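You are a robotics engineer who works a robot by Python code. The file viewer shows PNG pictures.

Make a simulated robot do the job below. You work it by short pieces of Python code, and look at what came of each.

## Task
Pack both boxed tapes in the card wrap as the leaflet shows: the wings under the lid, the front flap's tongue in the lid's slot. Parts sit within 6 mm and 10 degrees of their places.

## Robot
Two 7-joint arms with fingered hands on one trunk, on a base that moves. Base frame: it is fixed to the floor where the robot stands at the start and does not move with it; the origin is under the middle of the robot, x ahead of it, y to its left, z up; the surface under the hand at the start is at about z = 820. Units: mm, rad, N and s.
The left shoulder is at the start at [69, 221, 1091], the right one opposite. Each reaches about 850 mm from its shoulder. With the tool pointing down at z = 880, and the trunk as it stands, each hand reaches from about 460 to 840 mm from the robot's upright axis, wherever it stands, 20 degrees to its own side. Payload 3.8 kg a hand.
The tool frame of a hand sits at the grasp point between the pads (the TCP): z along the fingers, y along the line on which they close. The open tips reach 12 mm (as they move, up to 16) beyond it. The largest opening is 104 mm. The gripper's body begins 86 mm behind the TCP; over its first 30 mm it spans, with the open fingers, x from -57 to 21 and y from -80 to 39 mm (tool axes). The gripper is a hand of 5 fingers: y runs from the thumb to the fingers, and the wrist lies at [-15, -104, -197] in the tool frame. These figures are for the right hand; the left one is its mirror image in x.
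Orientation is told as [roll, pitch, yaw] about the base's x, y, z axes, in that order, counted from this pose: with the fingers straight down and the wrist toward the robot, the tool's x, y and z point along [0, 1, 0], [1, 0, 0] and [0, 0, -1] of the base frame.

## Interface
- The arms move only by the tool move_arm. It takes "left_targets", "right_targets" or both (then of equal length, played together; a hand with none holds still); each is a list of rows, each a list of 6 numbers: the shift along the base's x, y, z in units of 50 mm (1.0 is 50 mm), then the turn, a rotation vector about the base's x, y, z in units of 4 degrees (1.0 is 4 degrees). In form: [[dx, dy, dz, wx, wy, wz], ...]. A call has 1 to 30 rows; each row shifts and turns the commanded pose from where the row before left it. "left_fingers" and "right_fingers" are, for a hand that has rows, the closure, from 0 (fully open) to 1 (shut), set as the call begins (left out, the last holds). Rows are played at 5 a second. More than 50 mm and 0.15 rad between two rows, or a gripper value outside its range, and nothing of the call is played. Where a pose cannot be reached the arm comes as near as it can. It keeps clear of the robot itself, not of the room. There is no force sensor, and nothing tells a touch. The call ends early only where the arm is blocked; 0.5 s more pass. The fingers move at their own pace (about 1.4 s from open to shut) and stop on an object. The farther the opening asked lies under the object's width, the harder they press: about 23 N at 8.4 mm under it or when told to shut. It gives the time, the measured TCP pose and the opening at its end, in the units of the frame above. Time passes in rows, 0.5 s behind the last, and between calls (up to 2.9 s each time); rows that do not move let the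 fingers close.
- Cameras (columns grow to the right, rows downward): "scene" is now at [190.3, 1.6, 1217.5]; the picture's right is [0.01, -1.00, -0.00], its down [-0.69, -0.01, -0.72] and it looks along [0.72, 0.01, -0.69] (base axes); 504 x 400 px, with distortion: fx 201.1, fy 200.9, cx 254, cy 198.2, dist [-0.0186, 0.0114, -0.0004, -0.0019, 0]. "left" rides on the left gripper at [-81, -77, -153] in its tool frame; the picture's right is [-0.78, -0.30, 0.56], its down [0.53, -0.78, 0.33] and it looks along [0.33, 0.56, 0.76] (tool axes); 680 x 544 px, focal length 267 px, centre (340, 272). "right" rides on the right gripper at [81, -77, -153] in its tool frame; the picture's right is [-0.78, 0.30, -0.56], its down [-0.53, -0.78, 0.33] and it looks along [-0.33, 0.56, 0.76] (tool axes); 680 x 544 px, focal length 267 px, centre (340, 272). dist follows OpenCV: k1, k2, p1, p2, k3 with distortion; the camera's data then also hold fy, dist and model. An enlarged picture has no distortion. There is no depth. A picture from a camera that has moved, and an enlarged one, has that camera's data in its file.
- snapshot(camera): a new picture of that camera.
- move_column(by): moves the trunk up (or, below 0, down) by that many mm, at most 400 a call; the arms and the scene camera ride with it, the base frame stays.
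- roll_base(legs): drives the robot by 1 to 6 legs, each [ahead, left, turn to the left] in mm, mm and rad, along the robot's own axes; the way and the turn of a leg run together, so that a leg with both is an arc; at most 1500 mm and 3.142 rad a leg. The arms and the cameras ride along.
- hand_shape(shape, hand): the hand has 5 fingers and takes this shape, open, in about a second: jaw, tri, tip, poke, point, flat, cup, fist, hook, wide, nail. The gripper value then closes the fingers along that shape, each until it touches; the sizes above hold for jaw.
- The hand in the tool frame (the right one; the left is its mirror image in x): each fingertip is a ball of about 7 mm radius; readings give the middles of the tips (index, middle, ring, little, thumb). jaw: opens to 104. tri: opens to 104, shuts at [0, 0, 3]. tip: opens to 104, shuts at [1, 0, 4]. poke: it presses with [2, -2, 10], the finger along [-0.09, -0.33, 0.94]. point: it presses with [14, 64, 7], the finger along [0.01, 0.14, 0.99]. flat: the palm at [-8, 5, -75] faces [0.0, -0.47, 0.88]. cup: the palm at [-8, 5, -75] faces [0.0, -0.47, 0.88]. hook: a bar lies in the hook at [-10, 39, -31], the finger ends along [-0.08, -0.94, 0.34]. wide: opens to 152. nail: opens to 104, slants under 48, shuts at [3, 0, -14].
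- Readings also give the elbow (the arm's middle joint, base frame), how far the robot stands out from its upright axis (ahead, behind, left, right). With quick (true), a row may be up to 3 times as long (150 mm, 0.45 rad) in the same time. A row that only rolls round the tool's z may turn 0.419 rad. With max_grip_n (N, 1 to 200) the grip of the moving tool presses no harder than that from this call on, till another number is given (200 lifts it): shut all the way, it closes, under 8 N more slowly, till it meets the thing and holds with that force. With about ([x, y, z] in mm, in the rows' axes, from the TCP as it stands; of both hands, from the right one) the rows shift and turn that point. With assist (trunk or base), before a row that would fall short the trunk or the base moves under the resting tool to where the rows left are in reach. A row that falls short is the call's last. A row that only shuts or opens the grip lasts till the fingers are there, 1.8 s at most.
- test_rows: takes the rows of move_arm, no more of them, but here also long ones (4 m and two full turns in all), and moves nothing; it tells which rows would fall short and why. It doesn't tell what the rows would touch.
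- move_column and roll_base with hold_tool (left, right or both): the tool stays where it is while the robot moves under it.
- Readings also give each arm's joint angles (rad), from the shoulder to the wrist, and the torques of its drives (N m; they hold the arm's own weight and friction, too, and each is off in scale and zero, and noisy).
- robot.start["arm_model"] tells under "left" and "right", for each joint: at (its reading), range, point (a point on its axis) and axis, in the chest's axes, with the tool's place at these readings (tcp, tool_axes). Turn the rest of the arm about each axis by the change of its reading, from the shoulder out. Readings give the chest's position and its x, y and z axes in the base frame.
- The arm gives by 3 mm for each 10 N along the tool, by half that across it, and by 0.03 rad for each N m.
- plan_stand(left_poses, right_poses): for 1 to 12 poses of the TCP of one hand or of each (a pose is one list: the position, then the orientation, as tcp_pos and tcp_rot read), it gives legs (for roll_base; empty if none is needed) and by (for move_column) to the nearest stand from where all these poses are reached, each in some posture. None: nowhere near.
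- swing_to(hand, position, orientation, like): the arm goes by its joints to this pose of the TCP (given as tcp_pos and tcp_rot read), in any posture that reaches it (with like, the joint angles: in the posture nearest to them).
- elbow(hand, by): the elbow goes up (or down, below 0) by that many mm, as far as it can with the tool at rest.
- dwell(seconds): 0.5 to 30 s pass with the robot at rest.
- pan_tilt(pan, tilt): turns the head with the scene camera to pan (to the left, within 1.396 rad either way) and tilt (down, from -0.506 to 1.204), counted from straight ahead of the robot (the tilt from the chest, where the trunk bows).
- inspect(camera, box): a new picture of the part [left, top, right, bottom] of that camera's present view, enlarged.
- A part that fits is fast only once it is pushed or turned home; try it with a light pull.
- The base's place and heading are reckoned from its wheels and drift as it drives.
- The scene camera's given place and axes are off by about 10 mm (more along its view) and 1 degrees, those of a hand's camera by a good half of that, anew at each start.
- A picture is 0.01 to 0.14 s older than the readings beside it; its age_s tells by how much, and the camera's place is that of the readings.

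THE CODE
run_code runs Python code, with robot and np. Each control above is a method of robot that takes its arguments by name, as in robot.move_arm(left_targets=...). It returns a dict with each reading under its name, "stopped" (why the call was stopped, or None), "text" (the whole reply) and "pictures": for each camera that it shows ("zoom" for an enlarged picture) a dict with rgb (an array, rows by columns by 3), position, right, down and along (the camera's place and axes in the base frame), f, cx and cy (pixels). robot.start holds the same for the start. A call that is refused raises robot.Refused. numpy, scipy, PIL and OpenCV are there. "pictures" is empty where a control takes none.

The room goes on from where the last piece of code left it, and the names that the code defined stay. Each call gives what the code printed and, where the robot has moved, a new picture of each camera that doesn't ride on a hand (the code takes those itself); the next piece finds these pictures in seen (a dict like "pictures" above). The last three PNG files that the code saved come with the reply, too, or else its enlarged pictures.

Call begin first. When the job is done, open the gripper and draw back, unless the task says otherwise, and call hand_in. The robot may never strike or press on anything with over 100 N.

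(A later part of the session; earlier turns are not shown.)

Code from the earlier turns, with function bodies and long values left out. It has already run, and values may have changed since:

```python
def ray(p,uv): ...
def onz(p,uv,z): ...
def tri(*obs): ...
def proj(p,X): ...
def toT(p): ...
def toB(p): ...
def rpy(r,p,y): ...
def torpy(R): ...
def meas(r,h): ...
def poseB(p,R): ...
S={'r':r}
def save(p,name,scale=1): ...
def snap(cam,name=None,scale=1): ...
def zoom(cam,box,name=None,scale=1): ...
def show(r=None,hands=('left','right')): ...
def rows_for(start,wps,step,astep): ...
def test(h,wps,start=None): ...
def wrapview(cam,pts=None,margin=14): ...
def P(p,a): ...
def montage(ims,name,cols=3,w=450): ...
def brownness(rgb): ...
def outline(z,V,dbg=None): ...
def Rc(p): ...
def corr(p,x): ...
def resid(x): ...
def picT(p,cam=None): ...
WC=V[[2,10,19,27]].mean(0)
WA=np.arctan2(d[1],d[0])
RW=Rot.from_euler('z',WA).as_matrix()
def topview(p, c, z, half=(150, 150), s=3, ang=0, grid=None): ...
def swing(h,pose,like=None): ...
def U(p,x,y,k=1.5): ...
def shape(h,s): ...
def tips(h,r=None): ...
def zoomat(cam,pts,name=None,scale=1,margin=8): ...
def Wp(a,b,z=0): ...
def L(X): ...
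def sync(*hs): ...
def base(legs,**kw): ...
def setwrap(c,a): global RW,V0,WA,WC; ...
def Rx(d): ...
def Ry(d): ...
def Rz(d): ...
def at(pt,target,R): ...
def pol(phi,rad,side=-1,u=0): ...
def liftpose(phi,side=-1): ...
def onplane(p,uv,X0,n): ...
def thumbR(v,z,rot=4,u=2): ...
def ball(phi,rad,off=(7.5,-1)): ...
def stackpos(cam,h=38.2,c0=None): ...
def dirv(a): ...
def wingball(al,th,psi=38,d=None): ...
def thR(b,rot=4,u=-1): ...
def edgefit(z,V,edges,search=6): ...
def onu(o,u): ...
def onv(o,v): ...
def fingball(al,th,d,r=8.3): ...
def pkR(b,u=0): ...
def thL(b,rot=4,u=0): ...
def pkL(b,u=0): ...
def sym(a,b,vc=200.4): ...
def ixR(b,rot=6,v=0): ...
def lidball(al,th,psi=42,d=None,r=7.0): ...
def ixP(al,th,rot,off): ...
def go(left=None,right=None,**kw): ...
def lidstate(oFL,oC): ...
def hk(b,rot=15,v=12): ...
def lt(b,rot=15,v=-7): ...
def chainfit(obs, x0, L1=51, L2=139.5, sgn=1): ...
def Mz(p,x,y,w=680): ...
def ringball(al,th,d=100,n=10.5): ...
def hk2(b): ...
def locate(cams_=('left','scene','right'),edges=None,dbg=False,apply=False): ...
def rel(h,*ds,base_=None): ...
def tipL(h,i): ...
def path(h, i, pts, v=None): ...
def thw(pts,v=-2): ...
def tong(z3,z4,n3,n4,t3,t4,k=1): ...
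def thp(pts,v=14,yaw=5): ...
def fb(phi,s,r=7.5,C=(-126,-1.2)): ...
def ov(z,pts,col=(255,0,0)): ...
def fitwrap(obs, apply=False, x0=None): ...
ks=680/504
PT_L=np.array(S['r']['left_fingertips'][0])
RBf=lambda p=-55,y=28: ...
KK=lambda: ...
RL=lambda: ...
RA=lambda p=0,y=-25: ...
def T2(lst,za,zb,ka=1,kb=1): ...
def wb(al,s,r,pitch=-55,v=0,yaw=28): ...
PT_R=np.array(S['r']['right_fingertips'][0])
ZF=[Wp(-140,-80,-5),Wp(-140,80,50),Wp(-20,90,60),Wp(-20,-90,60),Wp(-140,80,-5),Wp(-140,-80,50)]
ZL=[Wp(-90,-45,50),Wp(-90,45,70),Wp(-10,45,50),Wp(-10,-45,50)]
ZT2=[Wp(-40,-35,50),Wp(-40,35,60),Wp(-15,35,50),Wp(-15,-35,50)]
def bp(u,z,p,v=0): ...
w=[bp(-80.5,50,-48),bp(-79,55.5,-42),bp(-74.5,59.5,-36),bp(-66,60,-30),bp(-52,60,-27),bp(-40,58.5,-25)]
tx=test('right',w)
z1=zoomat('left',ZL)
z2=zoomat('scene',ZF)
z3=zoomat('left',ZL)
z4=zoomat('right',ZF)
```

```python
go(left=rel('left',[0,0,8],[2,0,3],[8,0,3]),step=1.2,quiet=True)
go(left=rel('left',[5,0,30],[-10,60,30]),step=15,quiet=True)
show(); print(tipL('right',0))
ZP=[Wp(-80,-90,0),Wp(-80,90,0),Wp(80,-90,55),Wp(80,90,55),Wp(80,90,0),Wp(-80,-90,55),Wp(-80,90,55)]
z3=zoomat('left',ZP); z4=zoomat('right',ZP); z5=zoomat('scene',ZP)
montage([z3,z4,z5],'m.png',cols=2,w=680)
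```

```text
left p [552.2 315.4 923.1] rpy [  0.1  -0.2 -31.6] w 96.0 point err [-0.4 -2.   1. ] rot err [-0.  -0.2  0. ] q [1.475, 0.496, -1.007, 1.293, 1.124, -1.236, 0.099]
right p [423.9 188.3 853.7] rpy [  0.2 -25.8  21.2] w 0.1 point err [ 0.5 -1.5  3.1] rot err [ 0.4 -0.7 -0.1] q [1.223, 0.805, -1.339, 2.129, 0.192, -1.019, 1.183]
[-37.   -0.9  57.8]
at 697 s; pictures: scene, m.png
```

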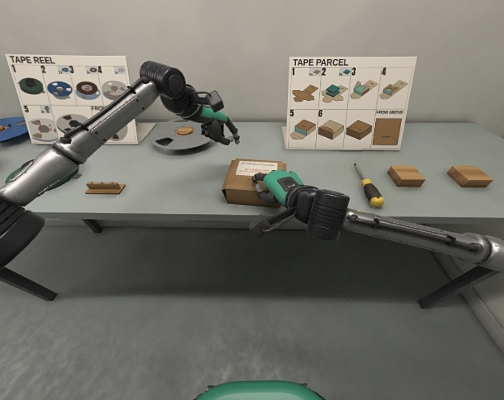

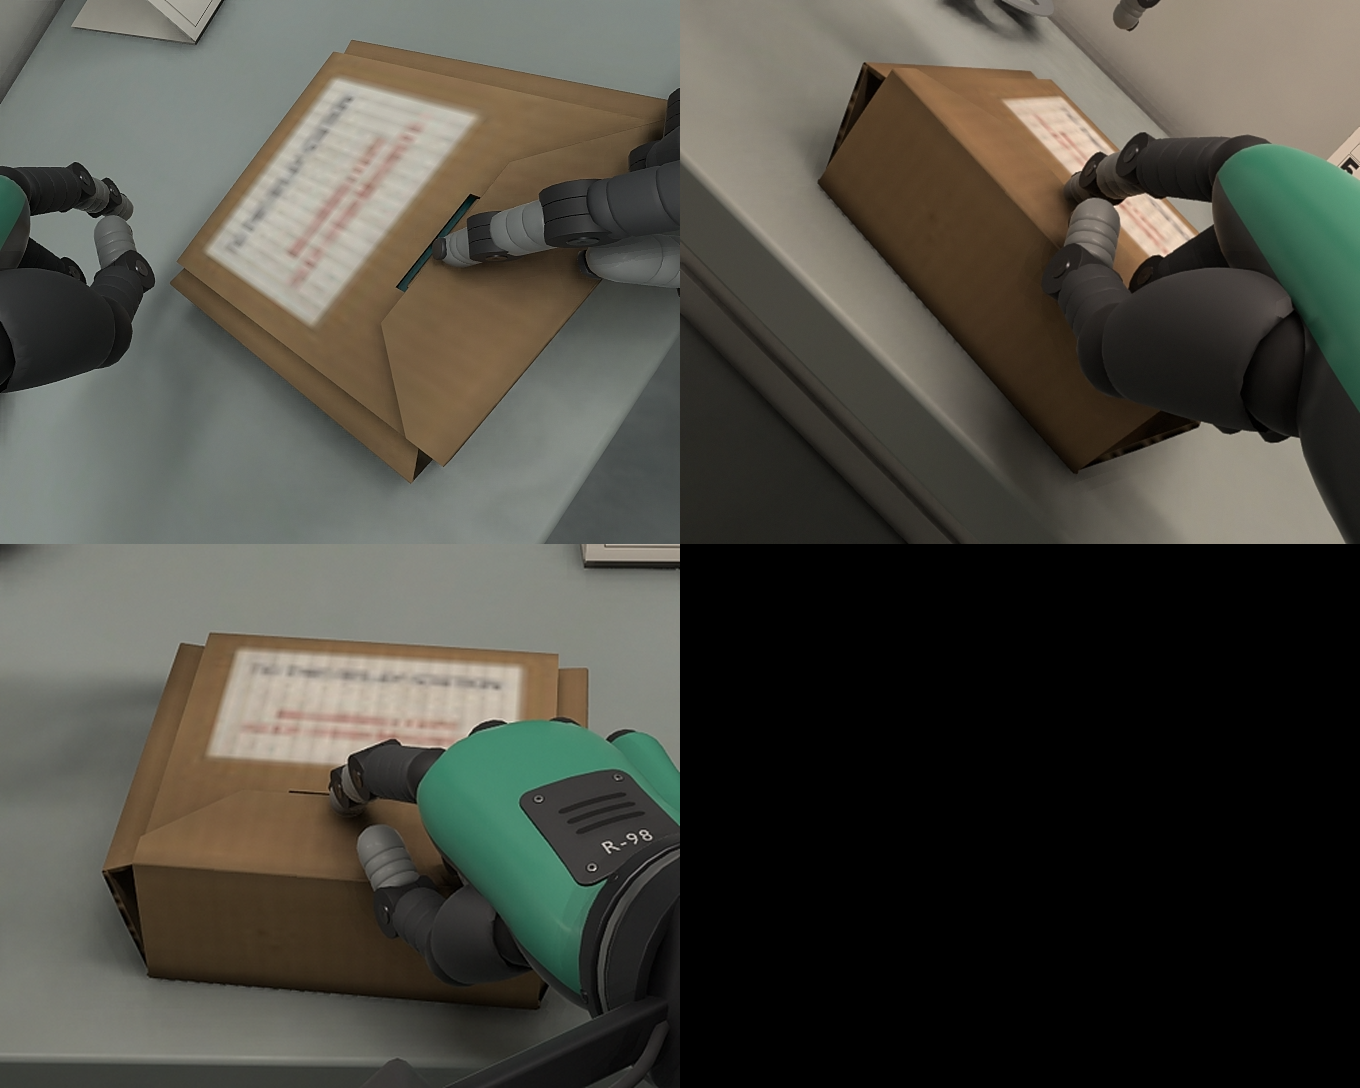

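```python
z1=zoomat('left',ZL)
go(right=rel('right',[0,0,13]),step=1,quiet=True)
print(tipL('right',0))
z2=zoomat('left',ZL)
S['r']=robot.dwell(seconds=4)
z3=zoomat('left',ZL); z4=zoomat('right',ZP)
montage([z1,z2,z3,z4],'m.png',cols=2,w=680)
```

```text
[-35.6   0.5  65.3]
at 704 s; pictures: scene, m.png
```

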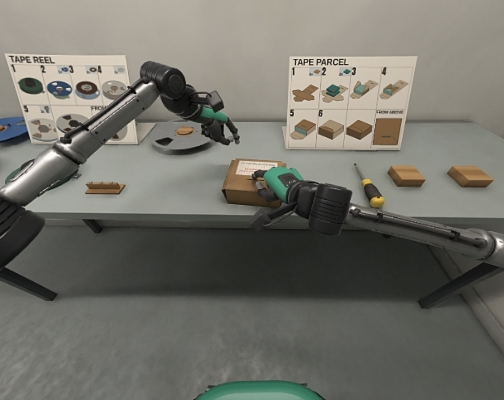

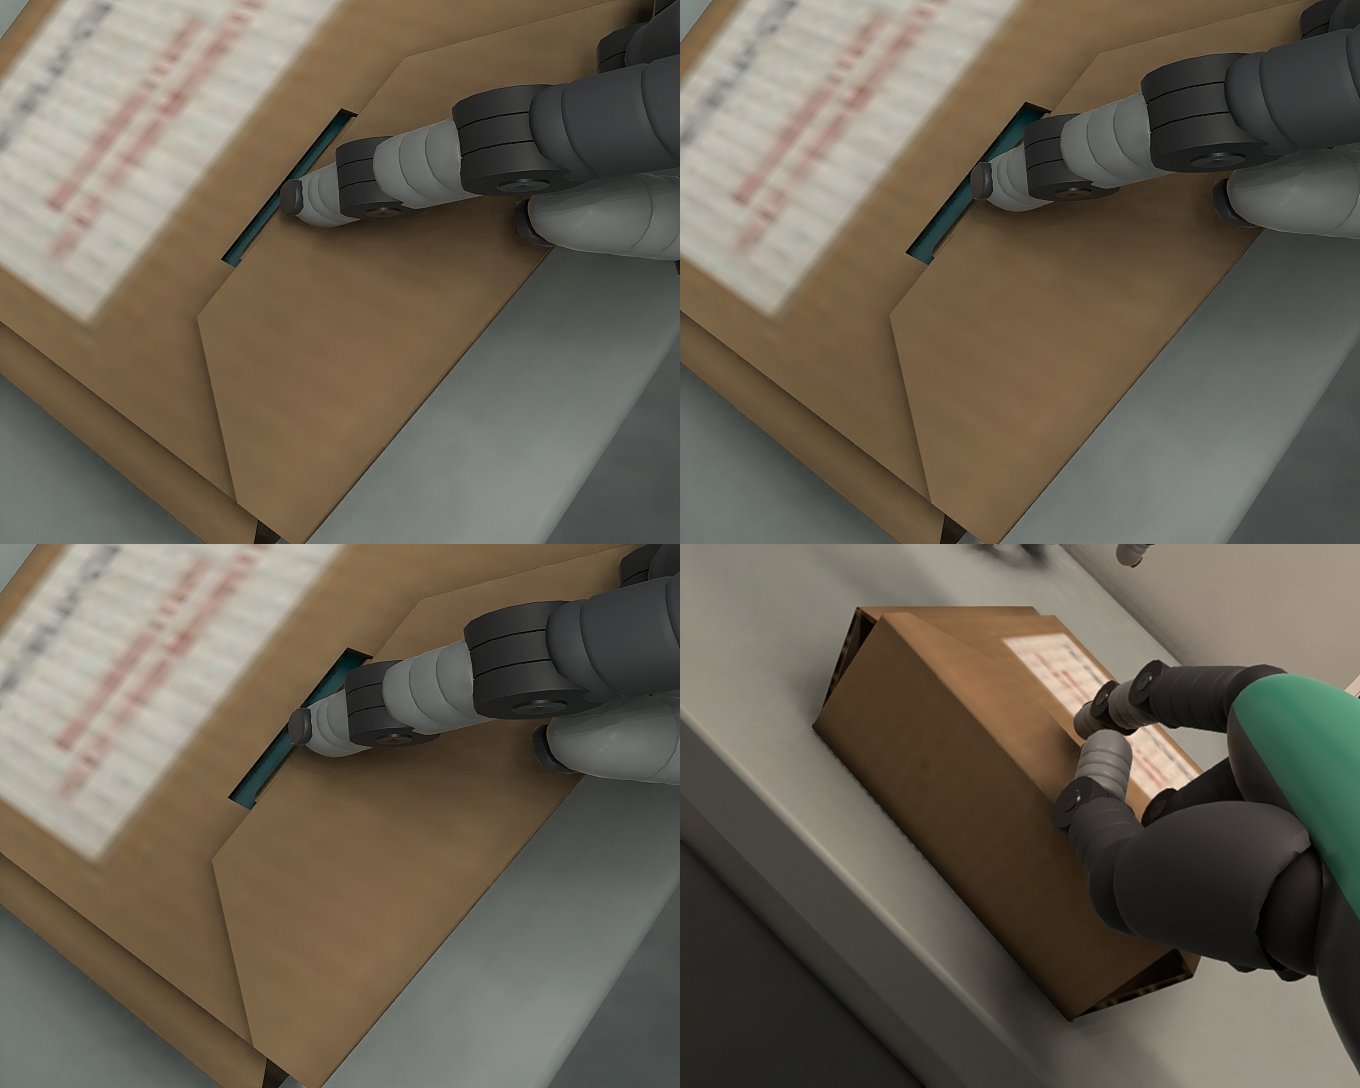

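```python
go(right=rel('right',[0,0,5]),step=0.8,quiet=True)
print(tipL('right',0))
z1=zoomat('left',ZL)
S['r']=robot.dwell(seconds=3)
z3=zoomat('left',ZP); z5=zoomat('scene',ZP); z4=zoomat('right',ZP)
montage([z1,z3,z5,z4],'m.png',cols=2,w=680)
```

```text
[-34.7   0.1  70.9]
at 709 s; pictures: scene, m.png
```

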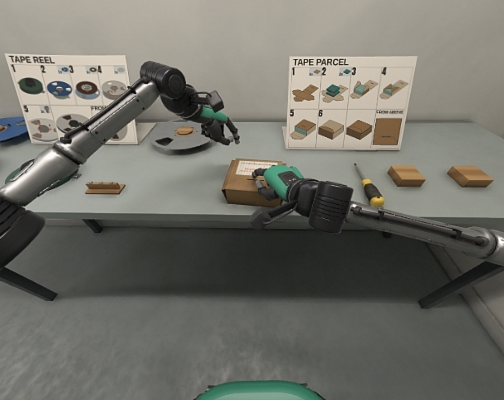

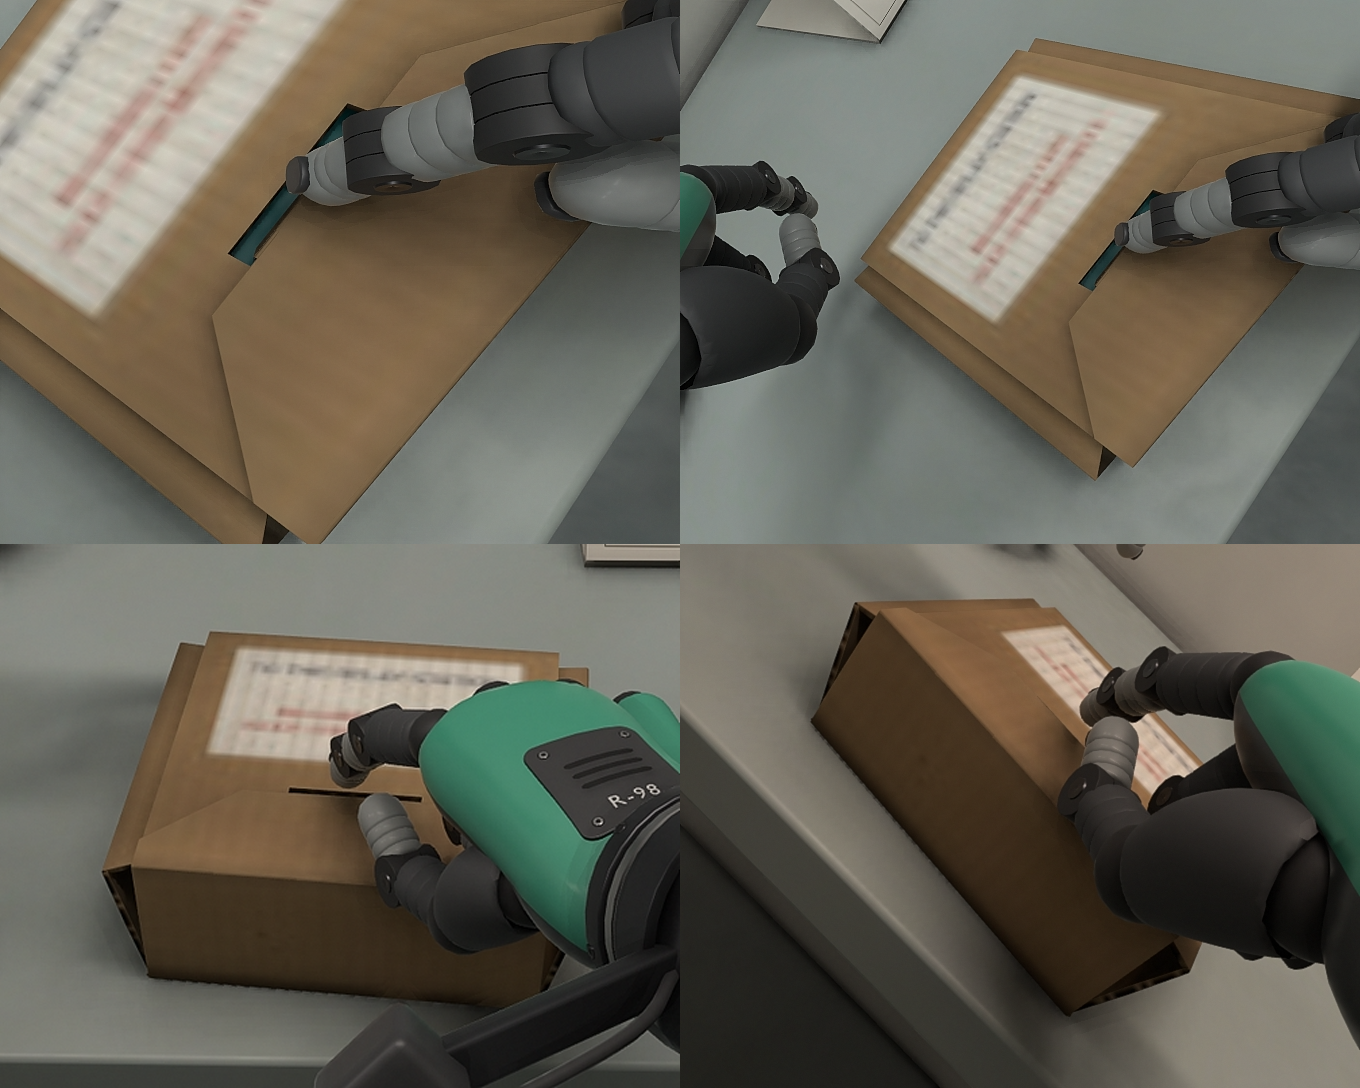

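```python
RQ=RW@Rz(-28)@Rx(3)@rpy(0,0,90)
go(right=rel('right',[-3,0,25]),step=10,quiet=True)
go(right=[at(PT_R,Wp(-20,-130,100),RQ)],quiet=True)
RPl=RW@Rz(28)@Rx(-3)@rpy(0,0,-90)
go(left=[at(PT_L,Wp(-20,130,100),RPl)],quiet=True)
sync()
z3=zoomat('left',ZP); z5=zoomat('scene',ZP); z4=zoomat('right',ZP)
save(z3,'z1.png',1.5); save(z4,'z2.png',1.5); save(z5,'z3.png',2)
```

```text
at 715 s; pictures: scene, z1.png, z2.png, z3.png
```

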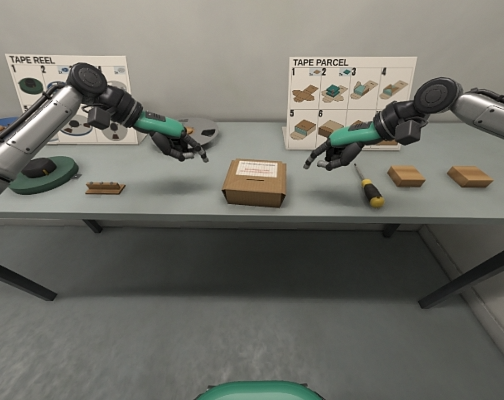

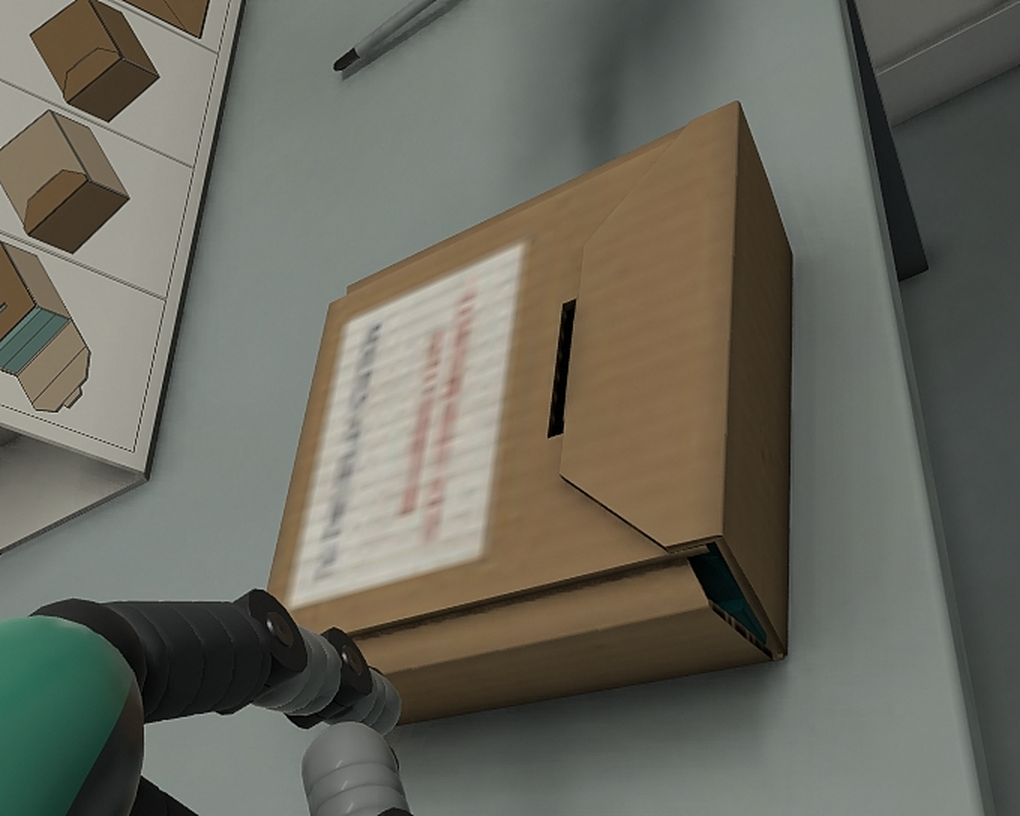

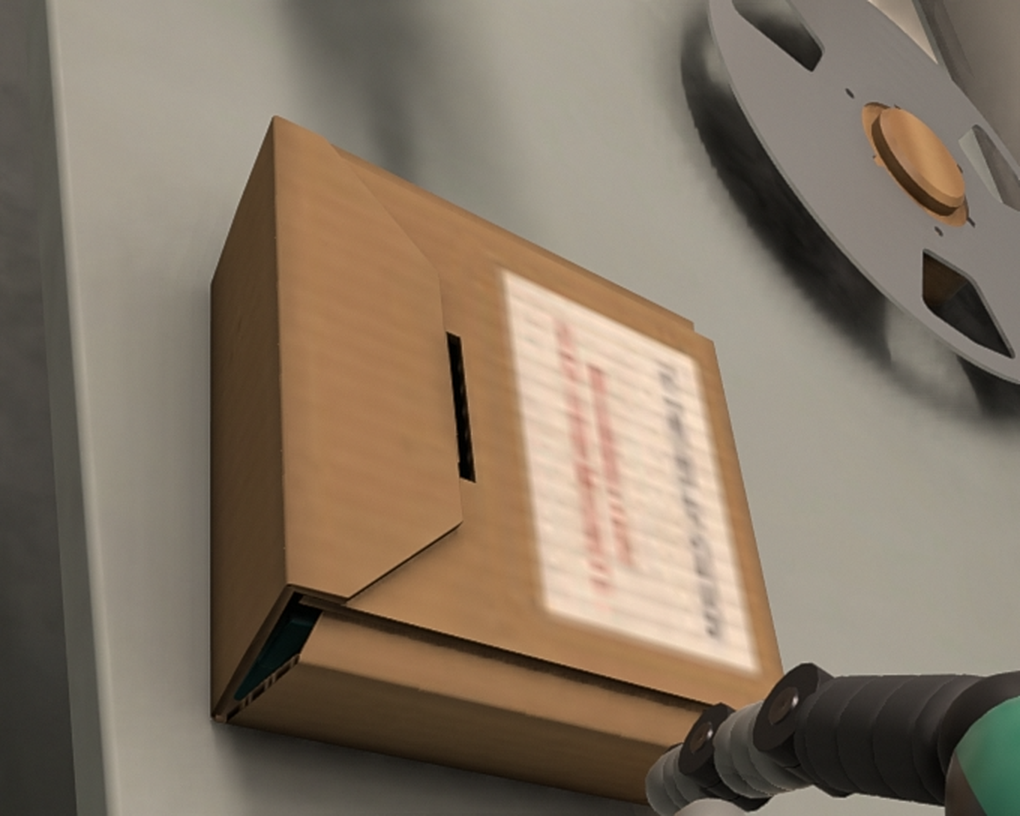

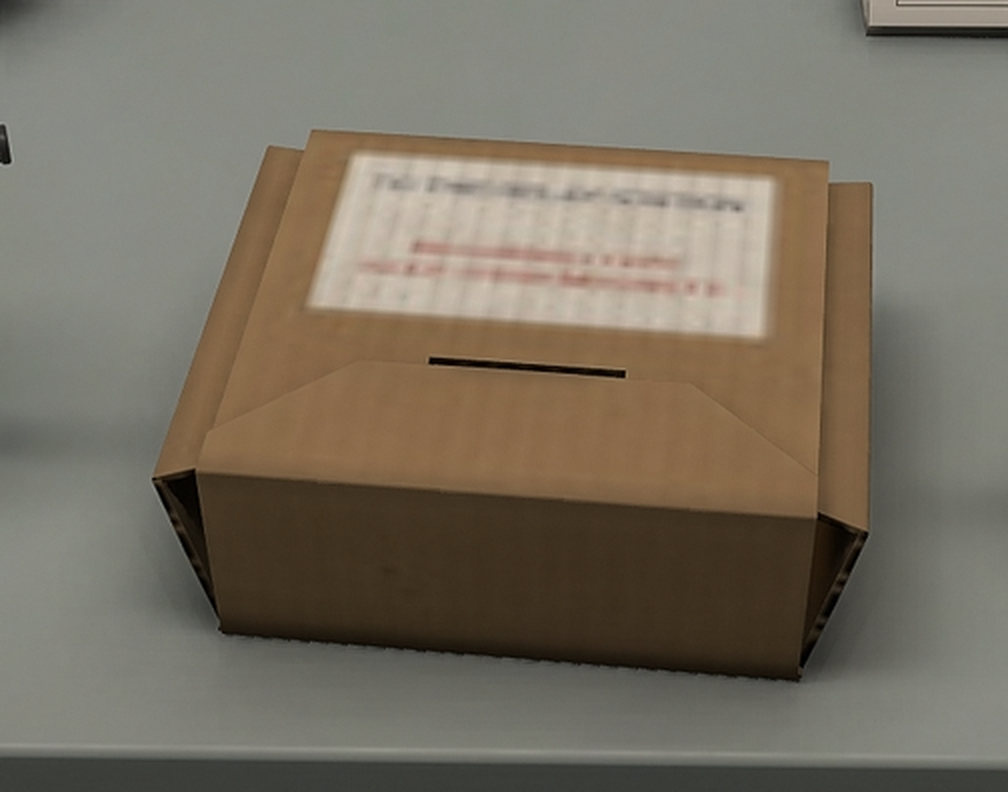

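```python
def T3(lst,zs,kk):
    out={}
    for n,*uv in lst:
        X,e=tri(*[U(z,*a,k) for z,a,k in zip(zs,uv,kk) if a is not None]); out[n]=X; print(n,L(X),e.max().round(1))
    return out
o=T3([('botL',(786,656),(211,288),(220,631)),('botR',(792,257),(213,716),(799,679)),('crL',(722,537),(274,116),(197,472)),('crR',(738,101),(288,585),(816,518)),('shL',(560,474),(439,272),(361,361)),('shR',(583,246),(462,523),(692,384)),('slotL',(547,437),(461,337),(430,357)),('slotR',(563,303),(475,481),(626,370)),('ridgeL',None,(713,341),(311,130)),('ridgeR',(330,303),None,(829,161)),('wallL',(707,597),None,(153,478)),('wallR',None,(299,656),(868,531))],[z3,z4,z5],[1.5,1.5,2])
d=(o['botL']-o['botR'])+(o['crL']-o['crR'])+(o['ridgeL']-o['ridgeR']); a=np.arctan2(-d[0],d[1])
m=(o['botL']+o['botR'])/2; c=m+71.9*np.array([np.cos(a),np.sin(a),0]); c[2]=823.1
print(c,np.degrees(a))
```

```text
botL [-69.8  71.1  -4.5] 0.9
botR [-70.9 -71.2  -4.2] 1.2
crL [-72.   70.9  51.3] 0.9
crR [-72.9 -71.2  51.4] 0.9
shL [-29.7  39.5  52.4] 0.9
shR [-29.9 -40.8  52. ] 0.7
slotL [-23.2  23.2  49.6] 0.8
slotR [-23.8 -24.5  49.8] 0.9
ridgeL [73.7 70.8 47.9] 0.2
ridgeR [ 69.6 -71.6  49.4] 0.5
wallL [-68.2  82.6  45.5] 0.3
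wallR [-67.5 -83.1  44. ] 0.1
[509.5 217.  823.1] -7.43985560436113
at 715 s; pictures: none, as the robot has not moved
```

```python
setwrap(c,np.radians(-7.1))
PT_L=np.array(S['r']['left_fingertips'][0]); PT_R=np.array(S['r']['right_fingertips'][0])
RQ=RW@Rz(-22)@Rx(6)@rpy(0,0,90); RPl=RW@Rz(22)@Rx(-6)@rpy(0,0,-90)
def sq(v,z=34,u=-5): return at(PT_L,Wp(u,v,z),RPl),at(PT_R,Wp(u,-v,z),RQ)
A=[sq(112,70),sq(102,34)]
print(test('left',[a for a,b in A]+[sq(78)[0]])[:60],test('right',[b for a,b in A]+[sq(78)[1]])[:60])
go(left=[a for a,b in A],right=[b for a,b in A],step=15,quiet=True); sync()
print(tipL('left',0),tipL('right',0))
a,b=sq(85); go(left=a,right=b,step=2)
print(tipL('left',0),tipL('right',0))
z5=zoomat('scene',ZP,'z3.png',2)
```

```text
every row is in reach
left fingertips at the last pose, as n every row is in reach
right fingertips at the last pose, as 
[ -3.3 101.8  32.9] [  -5.3 -101.7   35.5]
left p [512.2 364.9 849.3] rpy [ -0.1  -6.1 -75.2] w 96.0 point err [-0.4 -1.  -1.2] rot err [-0.1  0.1 -0.1] q [1.29, 0.572, -0.855, 1.126, 1.634, -1.323, -0.991]
right p [476.3  72.1 850.8] rpy [-0.2 -6.  60.7] w 96.1 point err [ 0.2 -0.2  0.2] rot err [-0.1 -0.1 -0.2] q [1.461, 0.897, -1.302, 1.555, 1.731, -0.913, -0.539]
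[-4.9 84.4 33. ] [ -3.3 -86.2  34.4]
at 719 s; pictures: scene, z3.png
```

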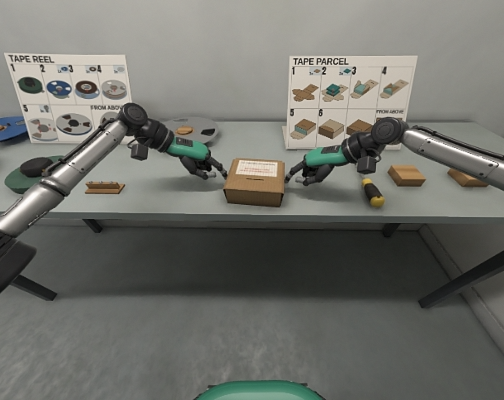

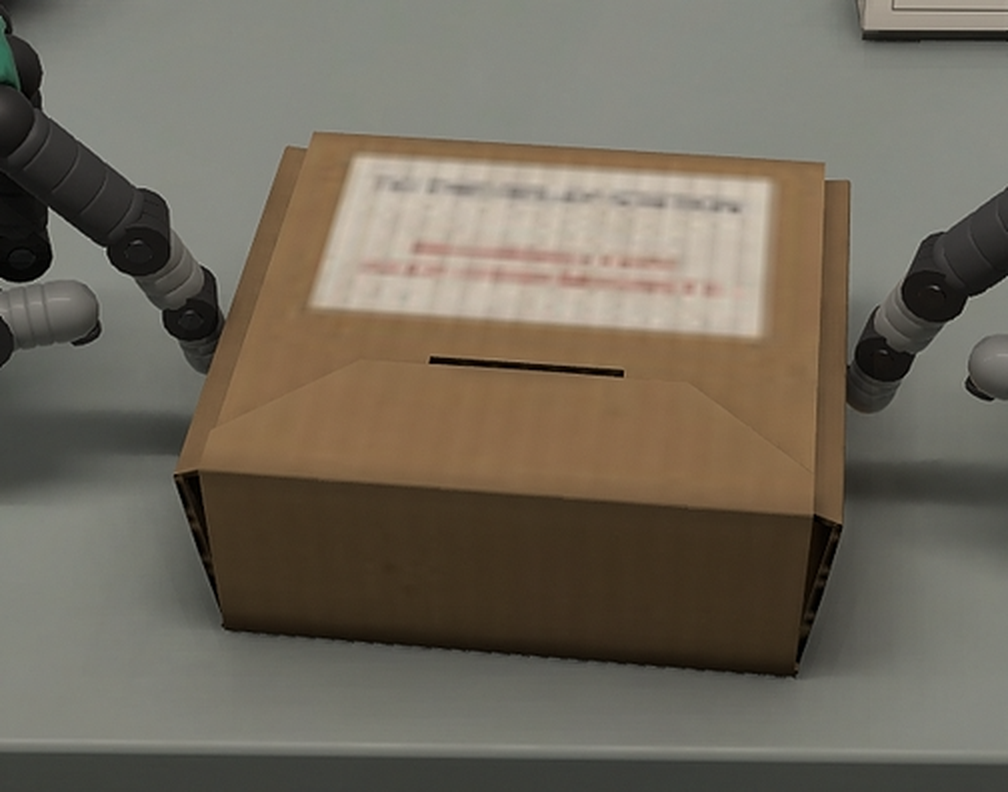

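```python
go(left=rel('left',[0,-6,0.5]),right=rel('right',[0,6.5,0]),step=1.2)
print(tipL('left',0),tipL('right',0))
z5=zoomat('scene',ZP,'z3.png',2)
```

```text
left p [510.1 360.4 850.3] rpy [ -0.1  -6.1 -75.2] w 96.0 point err [-1.8  0.5 -0.7] rot err [-0.1  0.1 -0.1] q [1.29, 0.567, -0.857, 1.138, 1.627, -1.318, -0.976]
right p [476.8  77.5 850.3] rpy [-0.2 -6.  60.7] w 96.1 point err [-0.1 -1.2 -0.3] rot err [-0.1 -0.1 -0.2] q [1.463, 0.885, -1.304, 1.553, 1.721, -0.909, -0.525]
[-6.4 79.7 34. ] [ -5.6 -80.   33.8]
at 720 s; pictures: scene, z3.png
```

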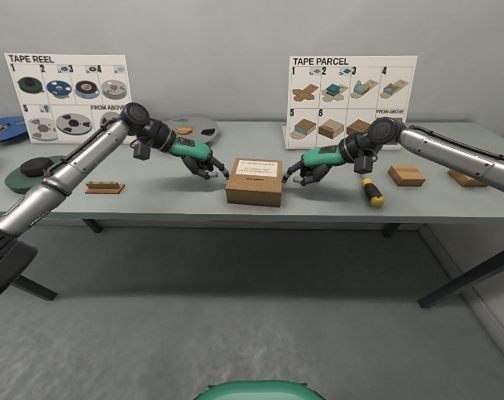

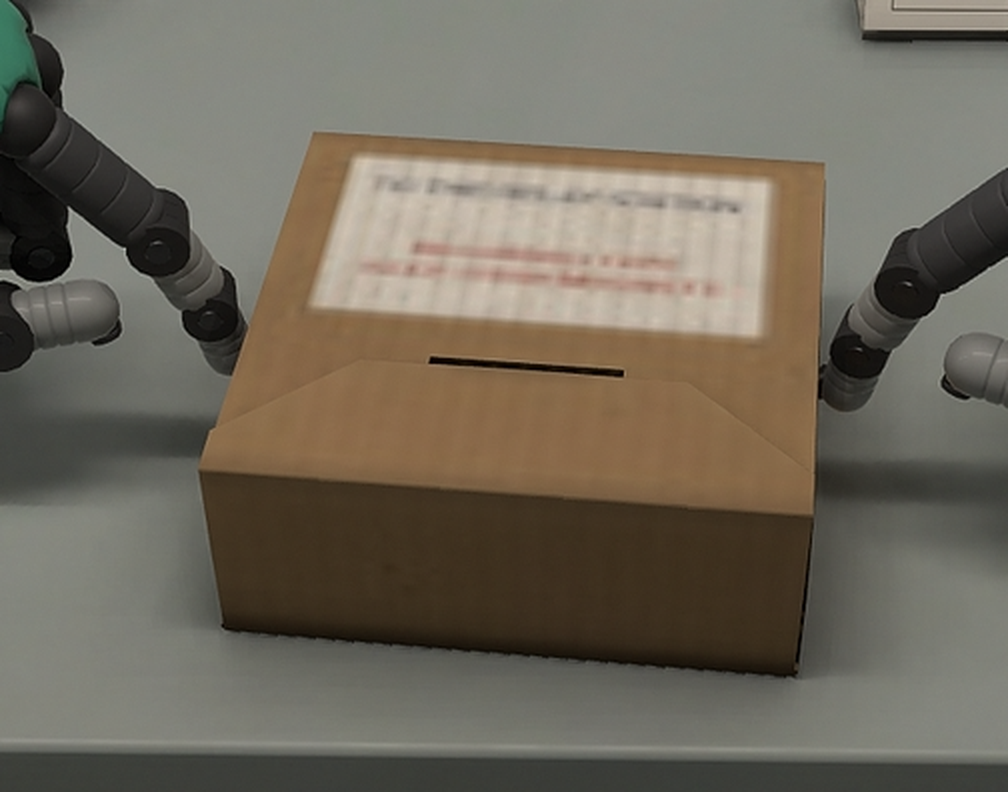

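```python
go(left=rel('left',[0,-1.5,0]),right=rel('right',[0,2.2,0]),step=1,quiet=True)
print(tipL('left',0),tipL('right',0))
z1=zoomat('scene',ZP)
go(left=rel('left',[0,16,0]),right=rel('right',[0,-16,0]),step=1,quiet=True)
go(left=[at(PT_L,Wp(-20,135,90),RPl)],right=[at(PT_R,Wp(-20,-135,90),RQ)],step=15,quiet=True)
z3=zoomat('left',ZP); z5=zoomat('scene',ZP); z4=zoomat('right',ZP)
save(z3,'z1.png',1.5); save(z4,'z2.png',1.5); save(z5,'z3.png',2)
```

```text
[-7.4 78.6 33.7] [ -6.5 -78.1  34.8]
at 726 s; pictures: scene, z1.png, z2.png, z3.png
```

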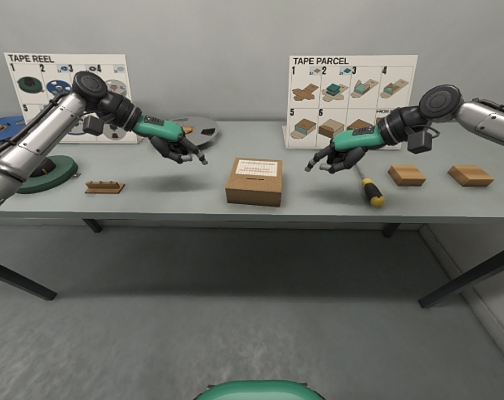

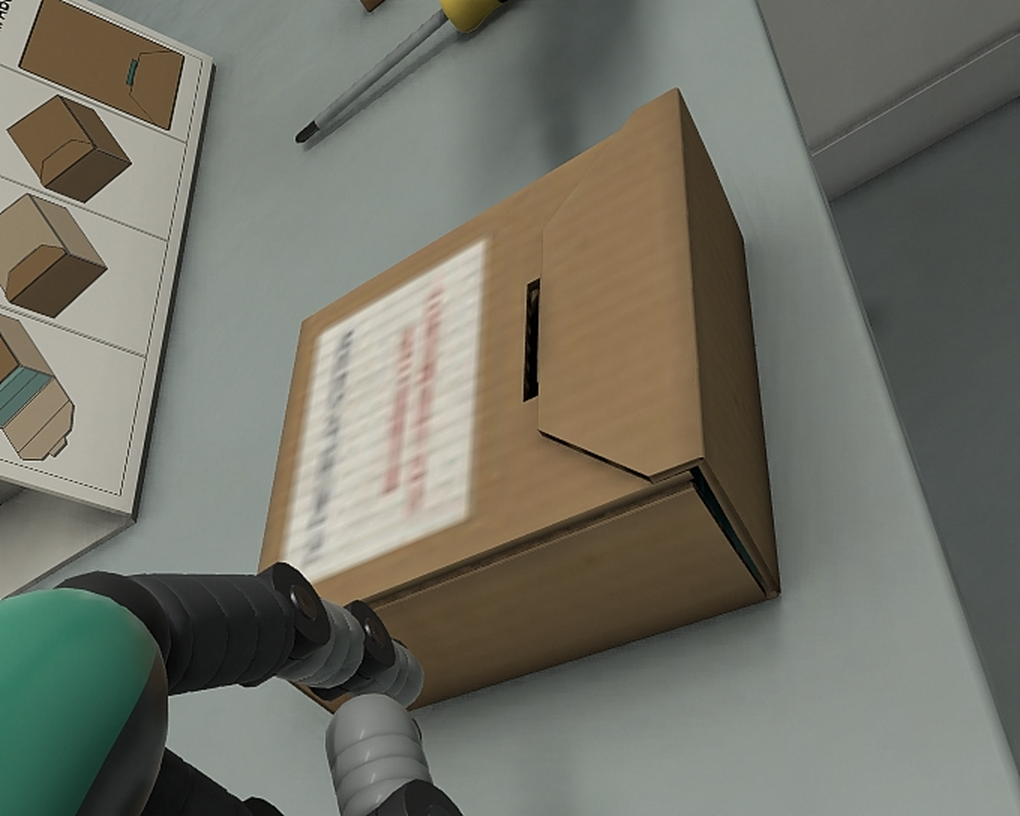

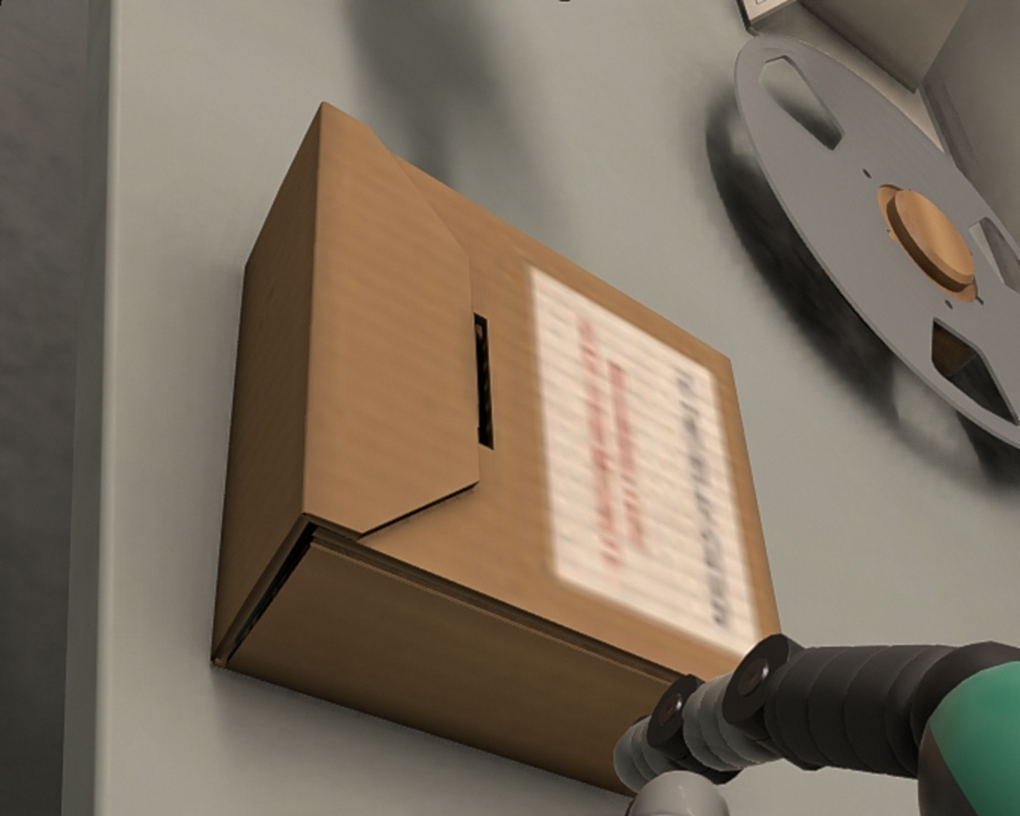

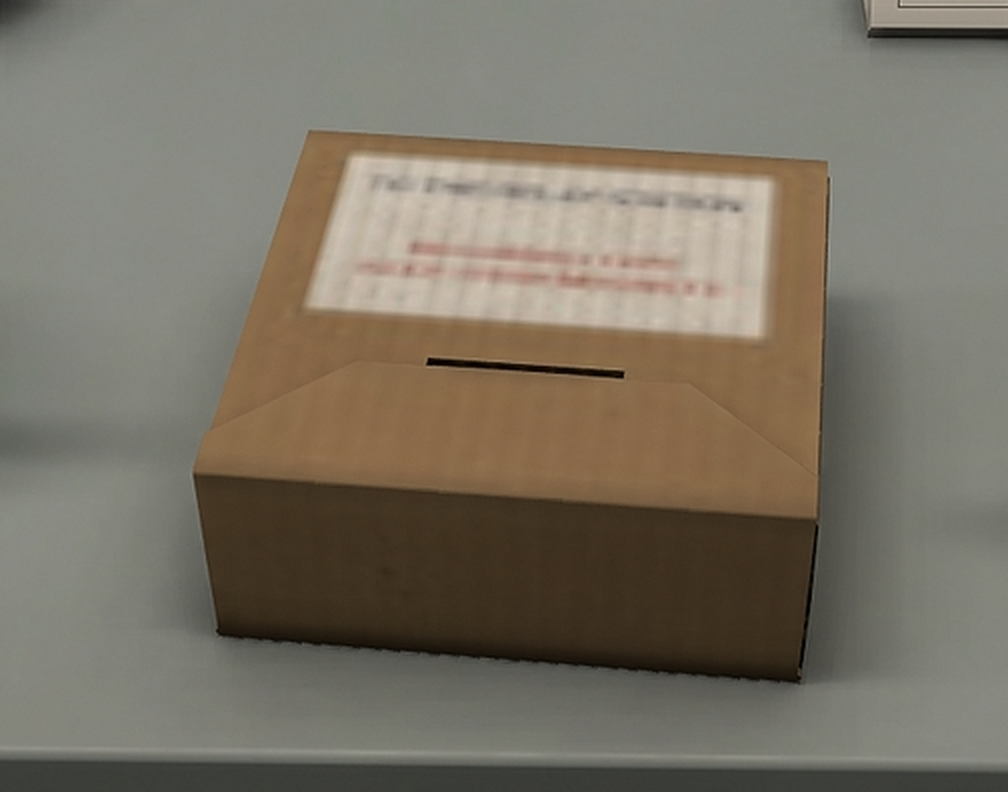

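```python
sync()
def pushp(c,a,u,z,v=42,p=-20):
    Rw=Rz(a); c=np.array([c[0],c[1],823.1])
    return at(PT_L,c+Rw@np.array([u,v,z]),Rw@Rz(-30)@Ry(p)@rpy(0,0,0)),at(PT_R,c+Rw@np.array([u,-v,z]),Rw@Rz(30)@Ry(p)@rpy(0,0,0))
c0=WC[:2].copy(); a0=np.degrees(WA); c1=np.array([599.,205.])
A=[pushp(c0,a0,-105,70,95,-10),pushp(c0,a0,-100,40,48),pushp(c0,a0,-92,13)]
B=[pushp(c0+(c1-c0)*t,a0*(1-min(1,t*1.1)),-80.5,13) for t in (0,.25,.5,.75,1)]
t1=test('left',[a for a,b in A+B]); t2=test('right',[b for a,b in A+B]); print(t1[:200],'\n',t2[:200])
assert 'every row' in t1 and 'every row' in t2
go(left=[a for a,b in A],right=[b for a,b in A],step=15,quiet=True); sync()
print(tipL('left',0),tipL('right',0))
a=snap('scene','s.png',2)
```

```text
every row is in reach
left fingertips at the last pose, as now bent (base frame): [[658.0, 489.0, 834.0], [613.0, 566.0, 864.0], [620.0, 579.0, 867.0], [628.0, 589.0, 872.0], [626.0, 514.0, 848.0]] 
 every row is in reach
right fingertips at the last pose, as now bent (base frame): [[638.0, 409.0, 836.0], [563.0, 363.0, 865.0], [562.0, 347.0, 870.0], [565.0, 335.0, 872.0], [599.0, 402.0, 850.0]]
[-92.6  40.6  11.8] [-92.7 -42.8  11.3]
at 730 s; pictures: scene, s.png
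```

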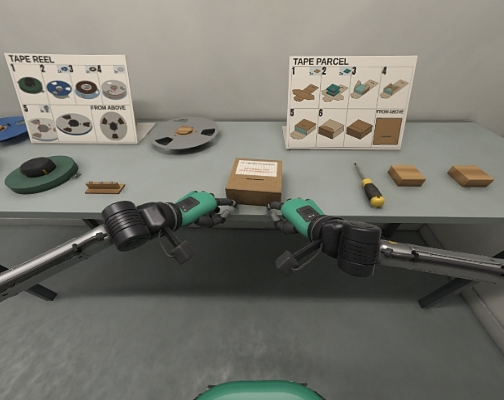

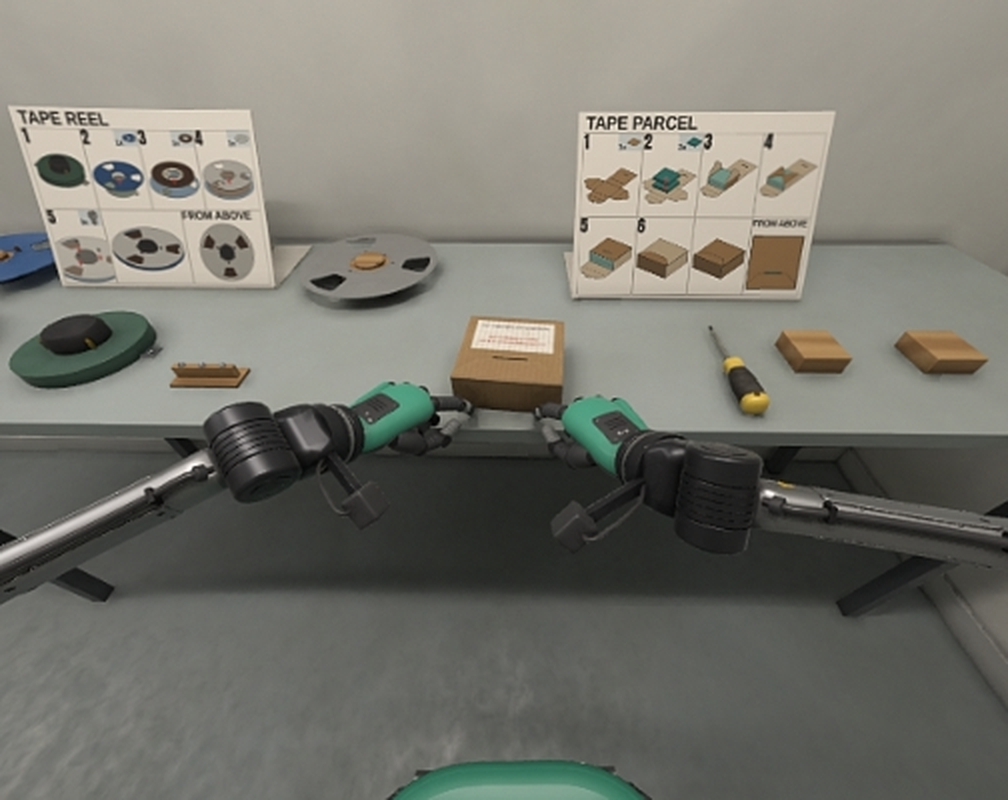

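```python
go(left=[a for a,b in B],right=[b for a,b in B],step=5,quiet=True)
setwrap(np.array([c1[0],c1[1],823.1]),0.0)
print(tipL('left',0),tipL('right',0))
go(left=rel('left',[-12,0,1]),right=rel('right',[-12,0,1]),step=3,quiet=True)
go(left=[at(PT_L,Wp(-110,70,60),RW@Rz(-40)@Ry(-12)@rpy(0,0,0)),at(PT_L,Wp(-70,140,90),RW@Rz(30)@Rx(-6)@rpy(0,0,-90))],right=[at(PT_R,Wp(-110,-70,60),RW@Rz(40)@Ry(-12)@rpy(0,0,0)),at(PT_R,Wp(-70,-140,90),RW@Rz(-30)@Rx(6)@rpy(0,0,90))],step=20,quiet=True)
ZP=[Wp(-80,-90,0),Wp(-80,90,0),Wp(80,-90,55),Wp(80,90,55),Wp(80,90,0),Wp(-80,-90,55),Wp(-80,90,55),Wp(80,-90,0)]
z3=zoomat('left',ZP); z5=zoomat('scene',ZP); z4=zoomat('right',ZP)
save(z3,'z1.png',1.5); save(z4,'z2.png',1.5); save(z5,'z3.png',2)
```

```text
[-82.6  43.   11.6] [-81.9 -40.8  14.1]
at 740 s; pictures: scene, z1.png, z2.png, z3.png
```

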